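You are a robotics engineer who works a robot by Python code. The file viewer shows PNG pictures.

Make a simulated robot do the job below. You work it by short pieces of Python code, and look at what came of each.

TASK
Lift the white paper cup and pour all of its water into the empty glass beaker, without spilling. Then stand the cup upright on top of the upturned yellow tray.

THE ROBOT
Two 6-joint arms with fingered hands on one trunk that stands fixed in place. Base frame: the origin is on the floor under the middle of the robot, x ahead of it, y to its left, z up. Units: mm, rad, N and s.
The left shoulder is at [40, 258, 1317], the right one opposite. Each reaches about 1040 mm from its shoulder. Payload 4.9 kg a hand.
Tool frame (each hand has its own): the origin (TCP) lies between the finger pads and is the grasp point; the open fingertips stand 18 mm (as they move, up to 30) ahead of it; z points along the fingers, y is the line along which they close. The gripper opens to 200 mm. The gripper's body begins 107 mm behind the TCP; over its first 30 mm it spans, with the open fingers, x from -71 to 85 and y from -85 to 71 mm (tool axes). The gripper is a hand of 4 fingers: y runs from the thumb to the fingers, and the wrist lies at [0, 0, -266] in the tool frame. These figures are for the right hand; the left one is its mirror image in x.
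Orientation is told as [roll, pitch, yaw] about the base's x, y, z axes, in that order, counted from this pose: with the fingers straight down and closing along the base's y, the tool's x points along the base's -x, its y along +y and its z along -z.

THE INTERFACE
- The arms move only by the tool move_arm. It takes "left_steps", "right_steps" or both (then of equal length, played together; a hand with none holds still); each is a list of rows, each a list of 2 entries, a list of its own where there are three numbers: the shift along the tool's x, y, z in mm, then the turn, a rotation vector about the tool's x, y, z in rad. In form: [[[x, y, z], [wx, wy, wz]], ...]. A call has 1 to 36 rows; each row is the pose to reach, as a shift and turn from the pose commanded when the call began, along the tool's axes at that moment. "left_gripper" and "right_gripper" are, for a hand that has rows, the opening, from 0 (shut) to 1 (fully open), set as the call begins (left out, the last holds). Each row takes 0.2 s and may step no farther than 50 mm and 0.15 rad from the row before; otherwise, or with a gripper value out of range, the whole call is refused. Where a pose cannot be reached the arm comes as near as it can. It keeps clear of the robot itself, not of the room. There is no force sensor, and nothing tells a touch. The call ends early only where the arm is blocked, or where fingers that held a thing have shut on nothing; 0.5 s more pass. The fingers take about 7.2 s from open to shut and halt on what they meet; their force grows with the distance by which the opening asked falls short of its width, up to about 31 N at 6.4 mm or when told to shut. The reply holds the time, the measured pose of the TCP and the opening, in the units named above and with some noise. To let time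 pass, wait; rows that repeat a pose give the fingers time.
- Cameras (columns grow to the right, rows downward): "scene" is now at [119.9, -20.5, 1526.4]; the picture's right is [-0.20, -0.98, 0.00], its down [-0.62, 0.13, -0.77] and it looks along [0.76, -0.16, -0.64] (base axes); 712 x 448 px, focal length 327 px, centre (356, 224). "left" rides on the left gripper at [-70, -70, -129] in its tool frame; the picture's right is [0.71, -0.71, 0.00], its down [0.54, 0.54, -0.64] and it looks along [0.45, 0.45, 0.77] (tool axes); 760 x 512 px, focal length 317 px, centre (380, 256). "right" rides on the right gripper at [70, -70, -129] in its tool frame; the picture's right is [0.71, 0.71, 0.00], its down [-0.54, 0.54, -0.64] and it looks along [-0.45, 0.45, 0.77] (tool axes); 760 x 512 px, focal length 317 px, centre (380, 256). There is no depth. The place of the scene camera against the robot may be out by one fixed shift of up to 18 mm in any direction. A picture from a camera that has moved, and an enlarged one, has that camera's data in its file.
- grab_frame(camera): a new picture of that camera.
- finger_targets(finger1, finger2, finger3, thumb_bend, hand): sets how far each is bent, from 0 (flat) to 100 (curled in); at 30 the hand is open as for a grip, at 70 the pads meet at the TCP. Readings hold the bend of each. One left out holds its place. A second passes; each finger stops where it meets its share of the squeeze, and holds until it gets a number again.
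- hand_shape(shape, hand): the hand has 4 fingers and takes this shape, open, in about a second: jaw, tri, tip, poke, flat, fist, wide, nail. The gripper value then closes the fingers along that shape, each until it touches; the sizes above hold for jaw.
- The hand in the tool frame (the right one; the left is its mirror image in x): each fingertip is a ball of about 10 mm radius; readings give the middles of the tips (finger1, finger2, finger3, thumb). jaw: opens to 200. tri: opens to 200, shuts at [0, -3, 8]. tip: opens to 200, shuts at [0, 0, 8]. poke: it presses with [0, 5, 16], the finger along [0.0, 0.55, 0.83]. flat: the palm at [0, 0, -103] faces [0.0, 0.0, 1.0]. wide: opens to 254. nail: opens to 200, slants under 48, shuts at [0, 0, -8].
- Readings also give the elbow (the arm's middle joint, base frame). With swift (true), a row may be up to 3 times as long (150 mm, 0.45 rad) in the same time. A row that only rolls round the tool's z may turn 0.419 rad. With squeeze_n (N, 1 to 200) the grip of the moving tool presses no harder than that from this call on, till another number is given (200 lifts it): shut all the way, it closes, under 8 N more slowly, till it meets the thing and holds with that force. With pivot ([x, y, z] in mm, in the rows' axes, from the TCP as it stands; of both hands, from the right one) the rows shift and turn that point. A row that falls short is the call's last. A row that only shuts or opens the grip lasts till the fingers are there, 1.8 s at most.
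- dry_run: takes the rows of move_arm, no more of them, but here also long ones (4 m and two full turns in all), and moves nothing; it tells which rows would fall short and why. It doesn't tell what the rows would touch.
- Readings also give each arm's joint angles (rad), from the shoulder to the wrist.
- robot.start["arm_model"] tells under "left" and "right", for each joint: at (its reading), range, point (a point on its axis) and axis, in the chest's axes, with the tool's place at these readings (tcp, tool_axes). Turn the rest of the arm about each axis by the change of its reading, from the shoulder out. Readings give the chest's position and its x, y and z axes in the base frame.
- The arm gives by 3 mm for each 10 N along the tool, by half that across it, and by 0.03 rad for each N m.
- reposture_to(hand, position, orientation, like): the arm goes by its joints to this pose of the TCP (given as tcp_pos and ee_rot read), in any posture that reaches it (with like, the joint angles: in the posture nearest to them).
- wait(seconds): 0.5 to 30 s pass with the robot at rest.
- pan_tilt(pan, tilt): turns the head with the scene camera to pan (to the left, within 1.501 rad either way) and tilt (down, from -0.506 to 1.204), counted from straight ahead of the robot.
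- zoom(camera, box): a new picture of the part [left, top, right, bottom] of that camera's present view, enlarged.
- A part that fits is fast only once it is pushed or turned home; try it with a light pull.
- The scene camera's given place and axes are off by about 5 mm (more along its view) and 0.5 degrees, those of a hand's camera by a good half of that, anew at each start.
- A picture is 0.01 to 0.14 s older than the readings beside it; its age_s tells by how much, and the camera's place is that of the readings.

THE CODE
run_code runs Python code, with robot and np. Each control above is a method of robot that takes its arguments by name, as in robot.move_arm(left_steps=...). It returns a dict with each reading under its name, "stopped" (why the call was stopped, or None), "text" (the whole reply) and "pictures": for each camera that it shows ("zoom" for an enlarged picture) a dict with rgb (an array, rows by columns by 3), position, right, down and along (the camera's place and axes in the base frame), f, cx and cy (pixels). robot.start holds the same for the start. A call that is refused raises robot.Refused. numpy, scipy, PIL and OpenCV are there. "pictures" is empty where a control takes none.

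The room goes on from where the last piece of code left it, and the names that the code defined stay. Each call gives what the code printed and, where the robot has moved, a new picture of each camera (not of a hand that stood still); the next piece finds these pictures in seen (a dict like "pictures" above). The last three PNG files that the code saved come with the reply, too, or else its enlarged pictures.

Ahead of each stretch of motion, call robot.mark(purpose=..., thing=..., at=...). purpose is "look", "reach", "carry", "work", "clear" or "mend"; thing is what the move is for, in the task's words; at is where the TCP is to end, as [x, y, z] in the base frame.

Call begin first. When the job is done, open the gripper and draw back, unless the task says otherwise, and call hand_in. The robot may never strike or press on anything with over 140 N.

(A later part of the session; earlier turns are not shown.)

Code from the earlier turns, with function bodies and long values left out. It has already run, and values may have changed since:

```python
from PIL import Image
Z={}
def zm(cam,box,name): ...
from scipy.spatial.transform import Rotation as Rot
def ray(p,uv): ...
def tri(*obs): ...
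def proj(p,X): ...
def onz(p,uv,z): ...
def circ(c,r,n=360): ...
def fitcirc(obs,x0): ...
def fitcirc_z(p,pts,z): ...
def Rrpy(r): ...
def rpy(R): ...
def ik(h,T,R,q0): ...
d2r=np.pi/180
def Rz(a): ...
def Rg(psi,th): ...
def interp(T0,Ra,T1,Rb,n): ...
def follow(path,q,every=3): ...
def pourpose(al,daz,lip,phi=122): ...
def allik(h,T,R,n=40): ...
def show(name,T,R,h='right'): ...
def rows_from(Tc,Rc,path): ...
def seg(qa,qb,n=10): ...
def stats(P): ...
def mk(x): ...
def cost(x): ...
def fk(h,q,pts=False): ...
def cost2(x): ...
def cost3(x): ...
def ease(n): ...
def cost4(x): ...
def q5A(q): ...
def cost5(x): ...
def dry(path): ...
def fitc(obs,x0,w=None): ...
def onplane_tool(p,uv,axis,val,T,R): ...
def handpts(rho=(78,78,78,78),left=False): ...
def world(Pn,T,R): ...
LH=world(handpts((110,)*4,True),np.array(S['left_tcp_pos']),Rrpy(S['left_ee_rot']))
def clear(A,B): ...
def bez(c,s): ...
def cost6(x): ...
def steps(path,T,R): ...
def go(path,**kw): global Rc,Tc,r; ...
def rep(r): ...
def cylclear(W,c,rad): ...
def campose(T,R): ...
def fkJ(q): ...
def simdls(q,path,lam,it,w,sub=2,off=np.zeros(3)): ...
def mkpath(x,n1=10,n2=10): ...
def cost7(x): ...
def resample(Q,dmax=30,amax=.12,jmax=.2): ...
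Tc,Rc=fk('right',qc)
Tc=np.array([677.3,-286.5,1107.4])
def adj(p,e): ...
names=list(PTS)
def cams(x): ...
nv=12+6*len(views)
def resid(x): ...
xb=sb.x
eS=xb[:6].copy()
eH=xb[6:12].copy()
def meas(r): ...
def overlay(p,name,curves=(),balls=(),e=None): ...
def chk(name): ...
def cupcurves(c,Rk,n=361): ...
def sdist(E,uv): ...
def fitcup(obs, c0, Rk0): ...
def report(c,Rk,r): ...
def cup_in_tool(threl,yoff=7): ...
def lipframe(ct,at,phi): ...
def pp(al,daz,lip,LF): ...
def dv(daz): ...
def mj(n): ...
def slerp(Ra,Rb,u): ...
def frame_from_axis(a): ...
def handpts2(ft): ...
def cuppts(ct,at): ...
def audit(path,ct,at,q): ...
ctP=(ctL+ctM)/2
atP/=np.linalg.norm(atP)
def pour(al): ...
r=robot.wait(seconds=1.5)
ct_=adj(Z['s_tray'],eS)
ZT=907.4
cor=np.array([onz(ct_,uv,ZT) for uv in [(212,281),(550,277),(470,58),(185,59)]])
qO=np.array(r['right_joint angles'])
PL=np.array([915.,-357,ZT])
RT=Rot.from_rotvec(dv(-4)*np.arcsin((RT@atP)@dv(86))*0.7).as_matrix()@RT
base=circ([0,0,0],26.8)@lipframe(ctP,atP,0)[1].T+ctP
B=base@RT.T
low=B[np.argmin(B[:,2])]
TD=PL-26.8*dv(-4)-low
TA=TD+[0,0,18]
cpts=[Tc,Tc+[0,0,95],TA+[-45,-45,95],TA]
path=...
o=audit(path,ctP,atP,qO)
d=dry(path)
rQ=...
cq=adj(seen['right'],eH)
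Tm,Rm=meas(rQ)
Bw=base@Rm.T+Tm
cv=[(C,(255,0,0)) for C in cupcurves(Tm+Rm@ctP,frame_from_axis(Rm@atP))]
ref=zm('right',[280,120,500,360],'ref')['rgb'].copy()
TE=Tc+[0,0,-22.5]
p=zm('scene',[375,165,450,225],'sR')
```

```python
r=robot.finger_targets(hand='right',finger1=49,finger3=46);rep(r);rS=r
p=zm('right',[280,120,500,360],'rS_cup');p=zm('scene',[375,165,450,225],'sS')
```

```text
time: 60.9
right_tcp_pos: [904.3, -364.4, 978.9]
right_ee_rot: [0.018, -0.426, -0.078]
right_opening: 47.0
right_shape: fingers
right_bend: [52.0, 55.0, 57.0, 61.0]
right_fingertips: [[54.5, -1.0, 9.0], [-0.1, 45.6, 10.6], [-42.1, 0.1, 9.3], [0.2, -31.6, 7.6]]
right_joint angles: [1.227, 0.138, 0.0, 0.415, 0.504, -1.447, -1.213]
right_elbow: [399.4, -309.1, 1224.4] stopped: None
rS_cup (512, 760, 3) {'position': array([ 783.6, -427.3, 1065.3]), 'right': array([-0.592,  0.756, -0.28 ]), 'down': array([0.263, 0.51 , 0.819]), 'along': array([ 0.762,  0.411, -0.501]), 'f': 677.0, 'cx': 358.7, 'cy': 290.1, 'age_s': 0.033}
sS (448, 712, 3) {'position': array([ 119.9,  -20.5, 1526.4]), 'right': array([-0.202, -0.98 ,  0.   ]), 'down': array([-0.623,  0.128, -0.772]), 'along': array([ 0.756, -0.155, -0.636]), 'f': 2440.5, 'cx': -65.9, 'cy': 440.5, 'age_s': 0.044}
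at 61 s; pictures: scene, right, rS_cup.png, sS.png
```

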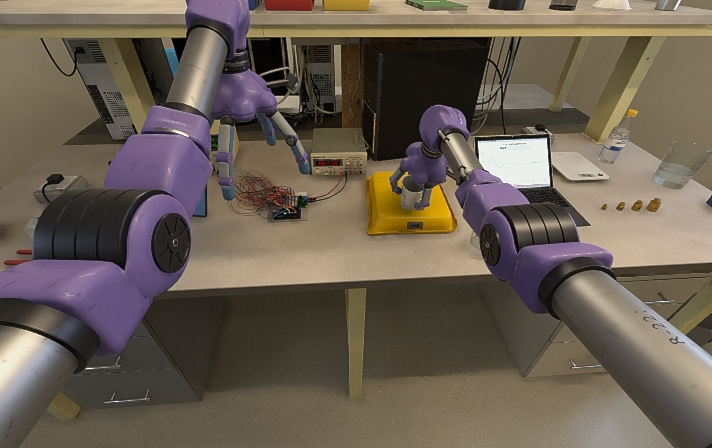

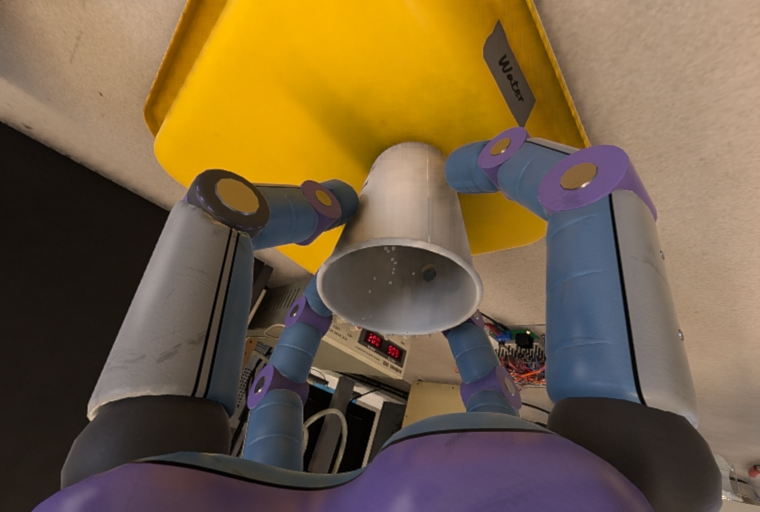

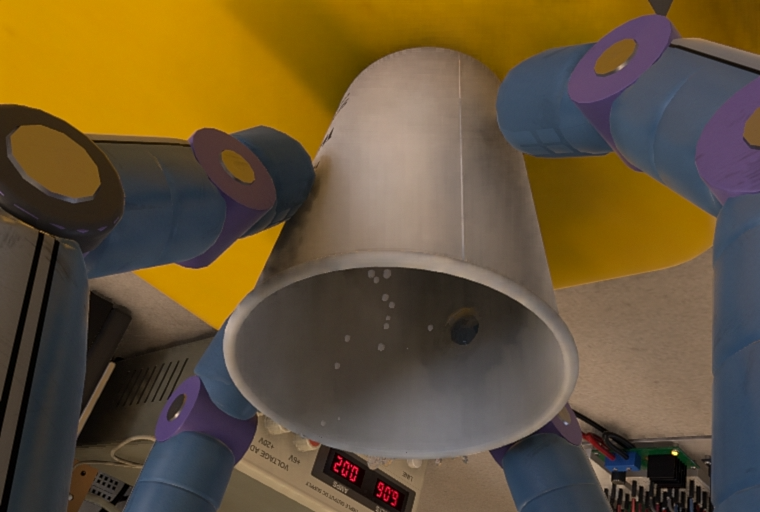

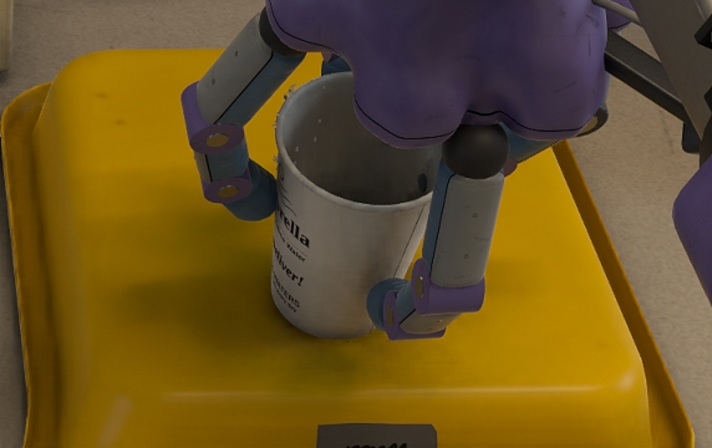

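```python
for k in range(2):
    if -r['right_fingertips'][2][0]<55:
        r=robot.finger_targets(hand='right',finger1=49,finger3=46);print(r['right_fingertips'])
pz=np.array([0,7,9.2]);P0=Tc+Rc@pz;f=dv(-4)
path=[]
for u in ease(7):
    R=Rot.from_rotvec(-dv(86)*3*d2r*u).as_matrix()@Rc
    path.append((P0+f*10*u+[0,0,-4*u]-R@pz,R))
follow(path,np.array(r['right_joint angles']),7)
robot.mark(purpose='carry',thing='stand the white paper cup upright on the yellow tray',at=path[-1][0].round().tolist())
go(path);rT=r
p=zm('right',[280,120,500,360],'rT_cup');p=zm('scene',[375,165,450,225],'sT')
```

```text
[[61.9, -0.2, 8.1], [0.0, 45.0, 10.0], [-53.4, -0.5, 7.8], [0.2, -31.6, 7.6]]
[[61.9, -0.2, 8.1], [0.0, 44.3, 10.0], [-63.9, -0.3, 8.9], [-1.2, -32.3, 9.2]]
6 [ 914. -365.  973.] [ 1.19  0.14  0.    0.45  0.49 -1.38 -1.24] 0.0 elb [ 396. -310. 1211.] wr [ 791. -362. 1209.]
time: 64.8
right_tcp_pos: [914.6, -365.8, 974.6]
right_ee_rot: [0.024, -0.478, -0.081]
right_opening: 54.6
right_shape: fingers
right_bend: [49.0, 56.0, 48.0, 62.0]
right_fingertips: [[61.9, -0.2, 8.1], [0.0, 44.3, 10.0], [-63.9, -0.3, 8.9], [-1.2, -32.3, 9.2]]
right_joint angles: [1.199, 0.14, 0.0, 0.442, 0.492, -1.379, -1.241]
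right_elbow: [396.9, -309.3, 1211.8]
right joints allow a turn about the tool's z of: [4.189, -1.745] stopped: None
cmd [ 914.1 -365.3  973.4] [ 0.023 -0.48  -0.08 ]
rT_cup (512, 760, 3) {'position': array([ 788.5, -429.5, 1054.9]), 'right': array([-0.579,  0.754, -0.31 ]), 'down': array([0.22 , 0.51 , 0.832]), 'along': array([ 0.785,  0.413, -0.461]), 'f': 677.0, 'cx': 358.7, 'cy': 290.1, 'age_s': 0.036}
sT (448, 712, 3) {'position': array([ 120. ,  -20.4, 1526.4]), 'right': array([-0.202, -0.98 ,  0.   ]), 'down': array([-0.623,  0.128, -0.772]), 'along': array([ 0.756, -0.155, -0.636]), 'f': 2440.5, 'cx': -65.9, 'cy': 440.5, 'age_s': 0.014}
at 65 s; pictures: scene, right, rT_cup.png, sT.png
```

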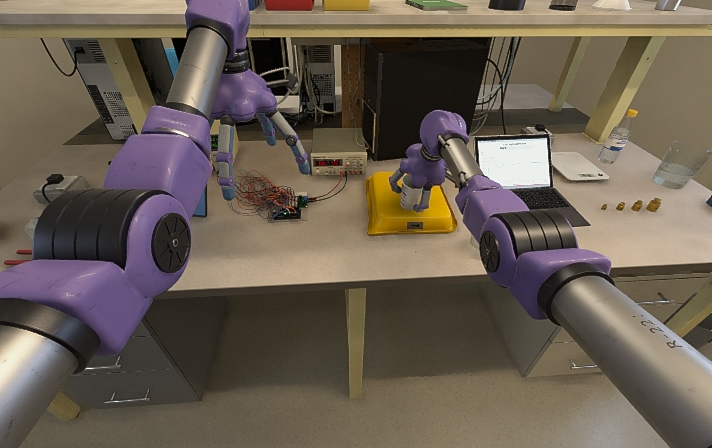

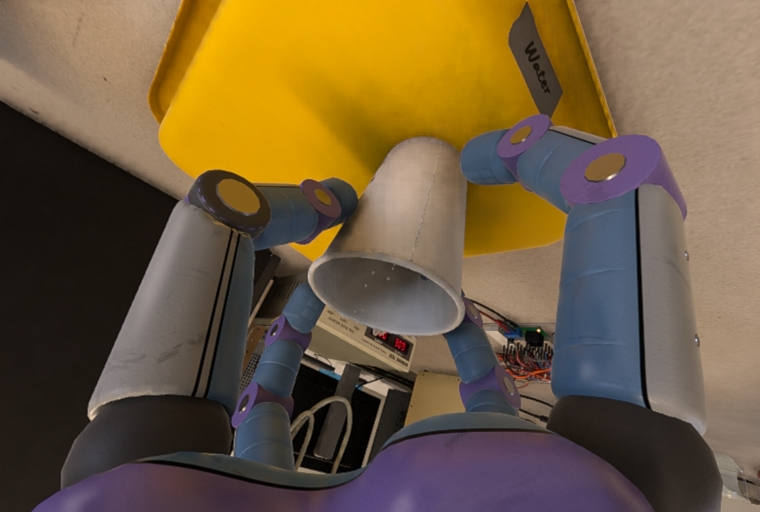

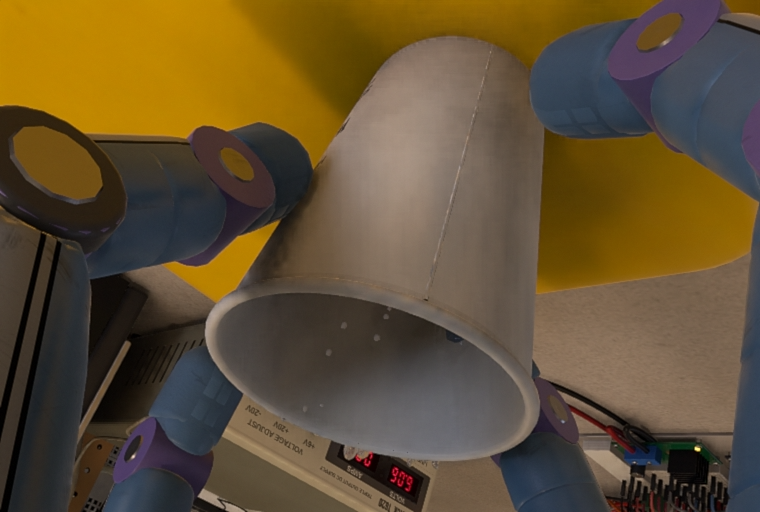

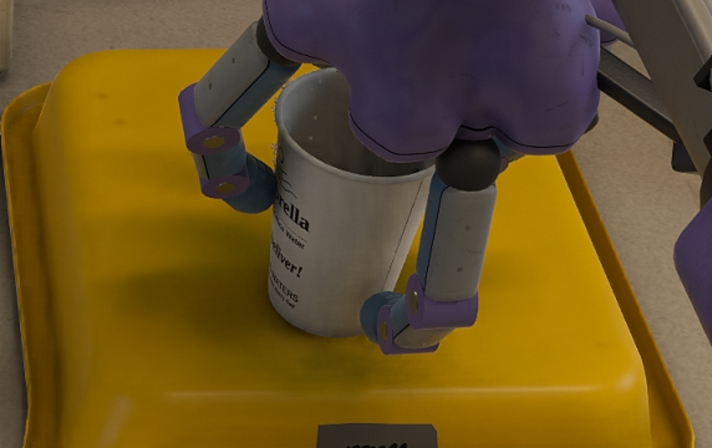

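```python
cT,RkT=fitcup([(adj(Z['rT_cup'],eH),[(205,331),(220,299),(260,282),(330,276),(427,299),(490,336),(525,375),(540,415),(520,446),(455,461),(380,452),(300,424),(235,383)],[(415,42),(455,36),(491,42),(520,62),(380,68),(335,135),(260,250),(542,170),(535,320)]),
 (adj(Z['sT'],eS),[(276,112),(290,82),(320,69),(290,146),(330,172),(380,181),(420,172)],[(335,338),(295,328),(270,300),(272,225),(410,252),(425,205)])],np.array([915,-357,907.]),np.eye(3))
ctT,atT,tips=report(cT,RkT,rT)
```

```text
res [ -4.3  -7.3  -6.2   0.9   5.2   3.1  -2.   -3.3  -4.8  -3.6  -2.2  -1.3  -0.3  -3.7  -2.    1.   -0.7  -4.2  -3.3  -3.7  -3.1  -1.6 -12.1  -4.   -0.9  -7.8
  -3.2  -1.7  -4.1   0.4  -0.6  -5.2  -6.6   0.7  -1.8]
base [ 916.619 -355.259  909.468] axis [-0.063 -0.028  0.998] in tool [28.931  9.266 58.604] [-0.405 -0.011 -0.914] angle 23.890311128647525
h [32.932 55.751 83.145 57.847] wall [21.061  3.508 29.564  8.565] rim [58.188 33.773 27.31  31.893] az [-173.842   75.232  -11.603  -83.58 ]
at 65 s; pictures: none, as the robot has not moved
```

```python
robot.mark(purpose='clear',thing='white paper cup',at=Tc.round().tolist())
for k in range(3):
    ft=r['right_fingertips']
    if ft[1][1]<66 or -ft[3][1]<54:
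        r=robot.finger_targets(hand='right',finger1=44,finger2=44,finger3=44,thumb_bend=44);print(r['right_fingertips'],r['stopped'])
rep(r)
p=zm('right',[280,120,500,360],'rU_cup');p=zm('scene',[375,165,450,225],'sU')
```

```text
[[74.3, 1.3, 8.7], [-1.2, 54.9, 9.8], [-73.8, 0.7, 7.9], [0.3, -50.5, 9.4]] None
[[74.3, 1.3, 8.7], [0.1, 69.5, 8.9], [-73.8, 0.7, 7.9], [0.7, -73.6, 7.7]] None
time: 67.5
right_tcp_pos: [914.5, -365.9, 974.5]
right_ee_rot: [0.024, -0.478, -0.081]
right_opening: 89.9
right_shape: fingers
right_bend: [44.0, 46.0, 44.0, 44.0]
right_fingertips: [[74.3, 1.3, 8.7], [0.1, 69.5, 8.9], [-73.8, 0.7, 7.9], [0.7, -73.6, 7.7]]
right_joint angles: [1.197, 0.14, 0.0, 0.443, 0.492, -1.379, -1.241]
right_elbow: [396.9, -309.3, 1211.8] stopped: None
rU_cup (512, 760, 3) {'position': array([ 788.4, -429.6, 1054.7]), 'right': array([-0.579,  0.754, -0.31 ]), 'down': array([0.219, 0.51 , 0.832]), 'along': array([ 0.786,  0.413, -0.461]), 'f': 677.0, 'cx': 358.7, 'cy': 290.1, 'age_s': 0.044}
sU (448, 712, 3) {'position': array([ 119.9,  -20.6, 1526.4]), 'right': array([-0.202, -0.98 ,  0.   ]), 'down': array([-0.623,  0.128, -0.772]), 'along': array([ 0.756, -0.155, -0.636]), 'f': 2440.5, 'cx': -65.9, 'cy': 440.5, 'age_s': 0.021}
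at 67 s; pictures: scene, right, rU_cup.png, sU.png
```

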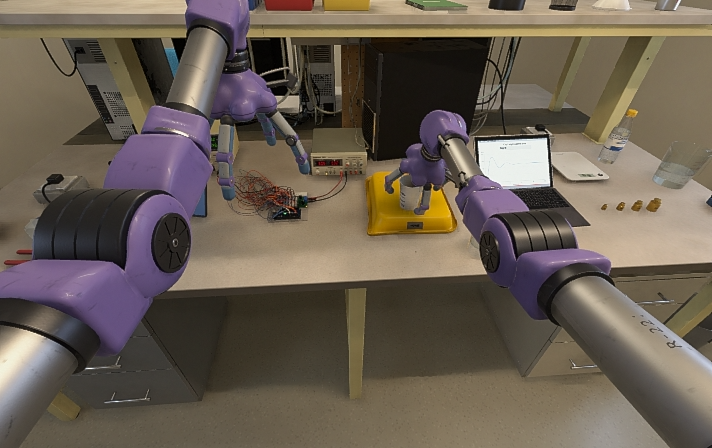

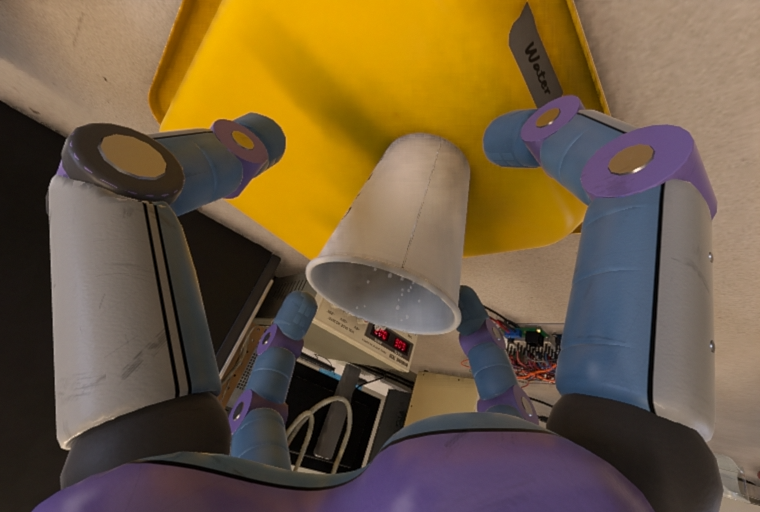

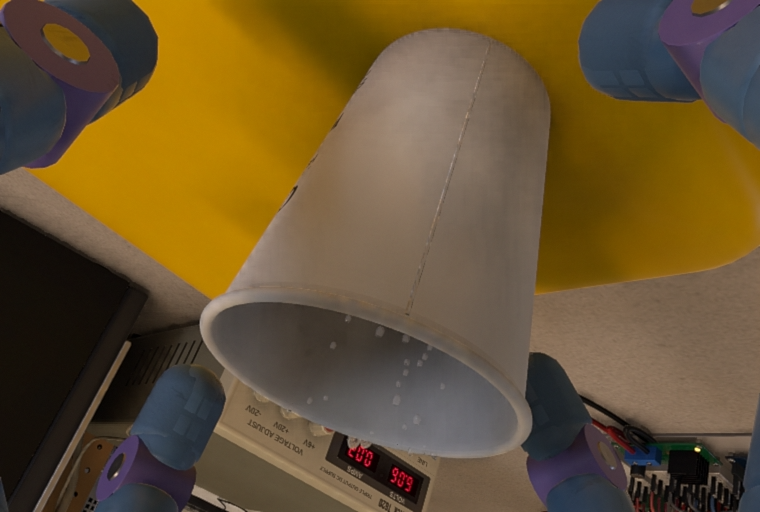

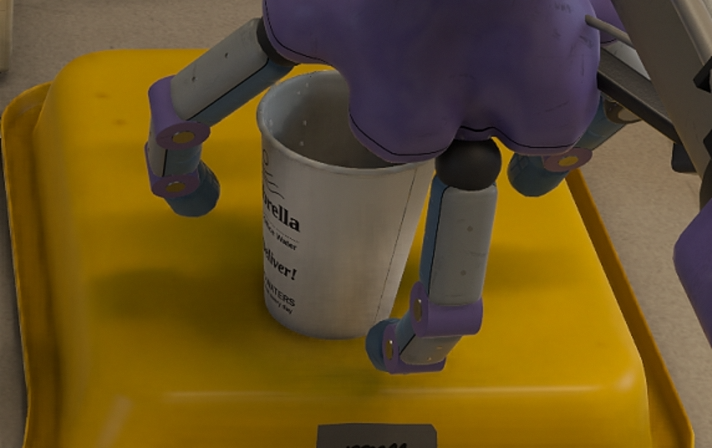

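```python
TF=np.array([800,-275,1145.]);RF=Rg(-4,35)
cpts=[Tc,Tc-Rc[:,2]*110,Tc-Rc[:,2]*170,TF]
path=[(bez(cpts,u),slerp(Rc,RF,u*u)) for u in ease(13)]
follow(path,np.array(r['right_joint angles']),13)
Hh=handpts((74,70,74,74));cc=[round(cylclear(world(Hh,T,R),[915,-356,1000],39)) for T,R in path];lc=min(clear(world(handpts((110,)*4),T,R),LH) for T,R in path);print(cc,lc,steps(path,Tc,Rc))
if min(cc)>=8 and lc>50:
    robot.mark(purpose='clear',thing='white paper cup',at=TF.tolist())
    go(path,right_gripper=1.0)
    p=zm('scene',[350,150,470,245],'sV');p=zm('scene',[440,195,560,280],'sW');p=zm('right',[270,20,490,200],'rV')
```

```text
12 [ 800. -275. 1145.] [ 0.87  0.01  0.    1.5   0.74 -2.19 -0.75] 0.0 elb [ 346. -263. 1101.] wr [ 648. -264. 1363.]
[9, 9, 16, 33, 53, 75, 93, 107, 118, 128, 136, 142, 146] 129.98016132591957 (np.float64(23.470342280827474), np.float64(0.017933793641226325))
time: 70.5
right_tcp_pos: [799.8, -276.4, 1146.2]
right_ee_rot: [0.006, -0.613, -0.076]
right_opening: 199.2
right_shape: jaw
right_bend: [30.0, 30.0, 30.0, 30.0]
right_fingertips: [[109.4, -0.1, 8.0], [0.3, 110.0, 8.4], [-110.4, -0.2, 8.2], [0.1, -109.2, 7.5]]
right_joint angles: [0.869, 0.017, 0.0, 1.501, 0.749, -2.192, -0.745]
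right_elbow: [345.9, -263.6, 1100.8]
right joints allow a turn about the tool's z of: [3.665, -2.269] stopped: None
cmd [ 800. -275. 1145.] [-0.    -0.611 -0.07 ]
sV (448, 712, 3) {'position': array([ 119.9,  -20.6, 1526.4]), 'right': array([-0.202, -0.98 ,  0.   ]), 'down': array([-0.623,  0.128, -0.772]), 'along': array([ 0.756, -0.155, -0.636]), 'f': 1541.4, 'cx': 101.3, 'cy': 349.0, 'age_s': 0.028}
sW (448, 712, 3) {'position': array([ 119.9,  -20.6, 1526.4]), 'right': array([-0.202, -0.98 ,  0.   ]), 'down': array([-0.623,  0.128, -0.772]), 'along': array([ 0.756, -0.155, -0.636]), 'f': 1722.7, 'cx': -403.0, 'cy': 152.8, 'age_s': 0.028}
rV (512, 760, 3) {'position': array([ 664. , -336.3, 1211.4]), 'right': array([-0.525,  0.75 , -0.403]), 'down': array([0.113, 0.531, 0.84 ]), 'along': array([ 0.843,  0.396, -0.364]), 'f': 902.6, 'cx': 380.0, 'cy': 671.3, 'age_s': 0.016}
at 71 s; pictures: scene, right, sV.png, sW.png, rV.png
```

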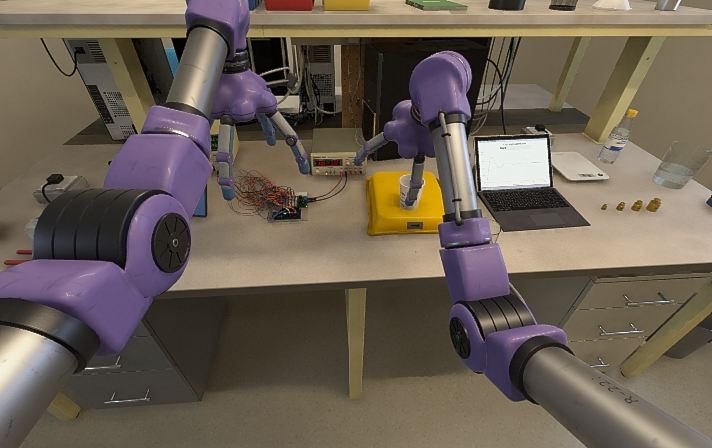

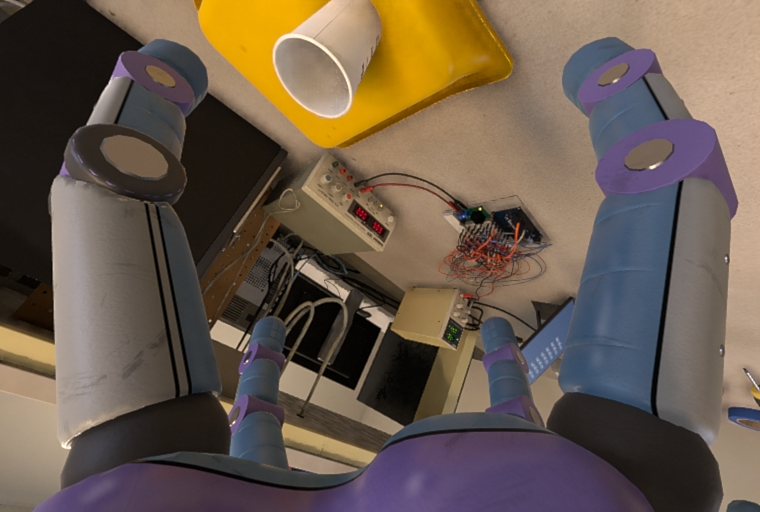

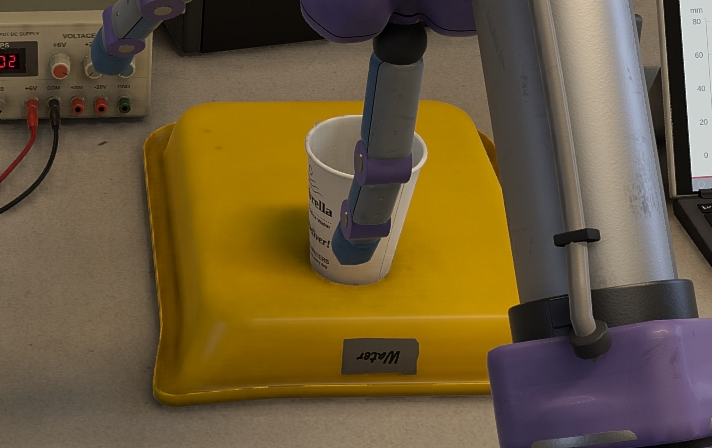

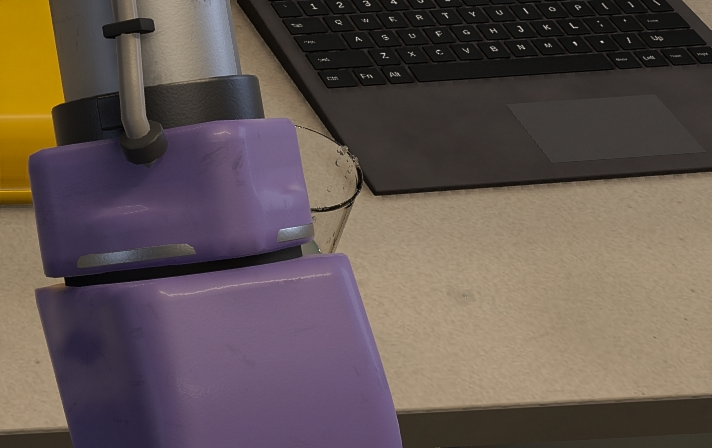

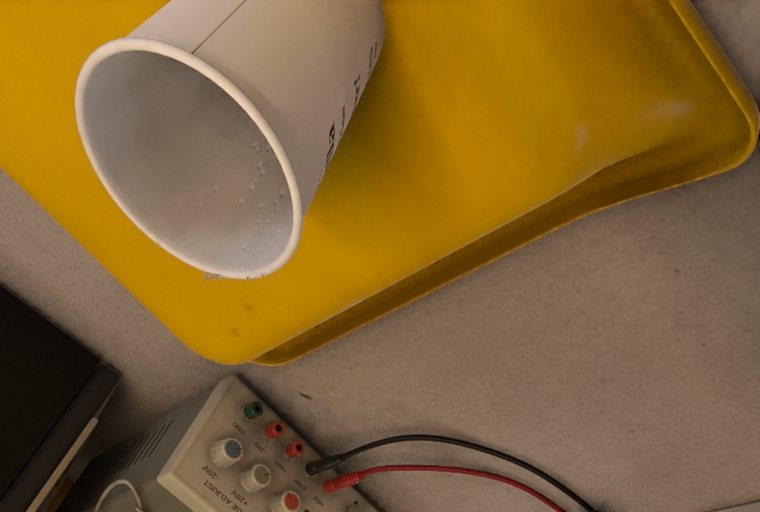

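Request:
hand_in()

```text
Handed in.
```

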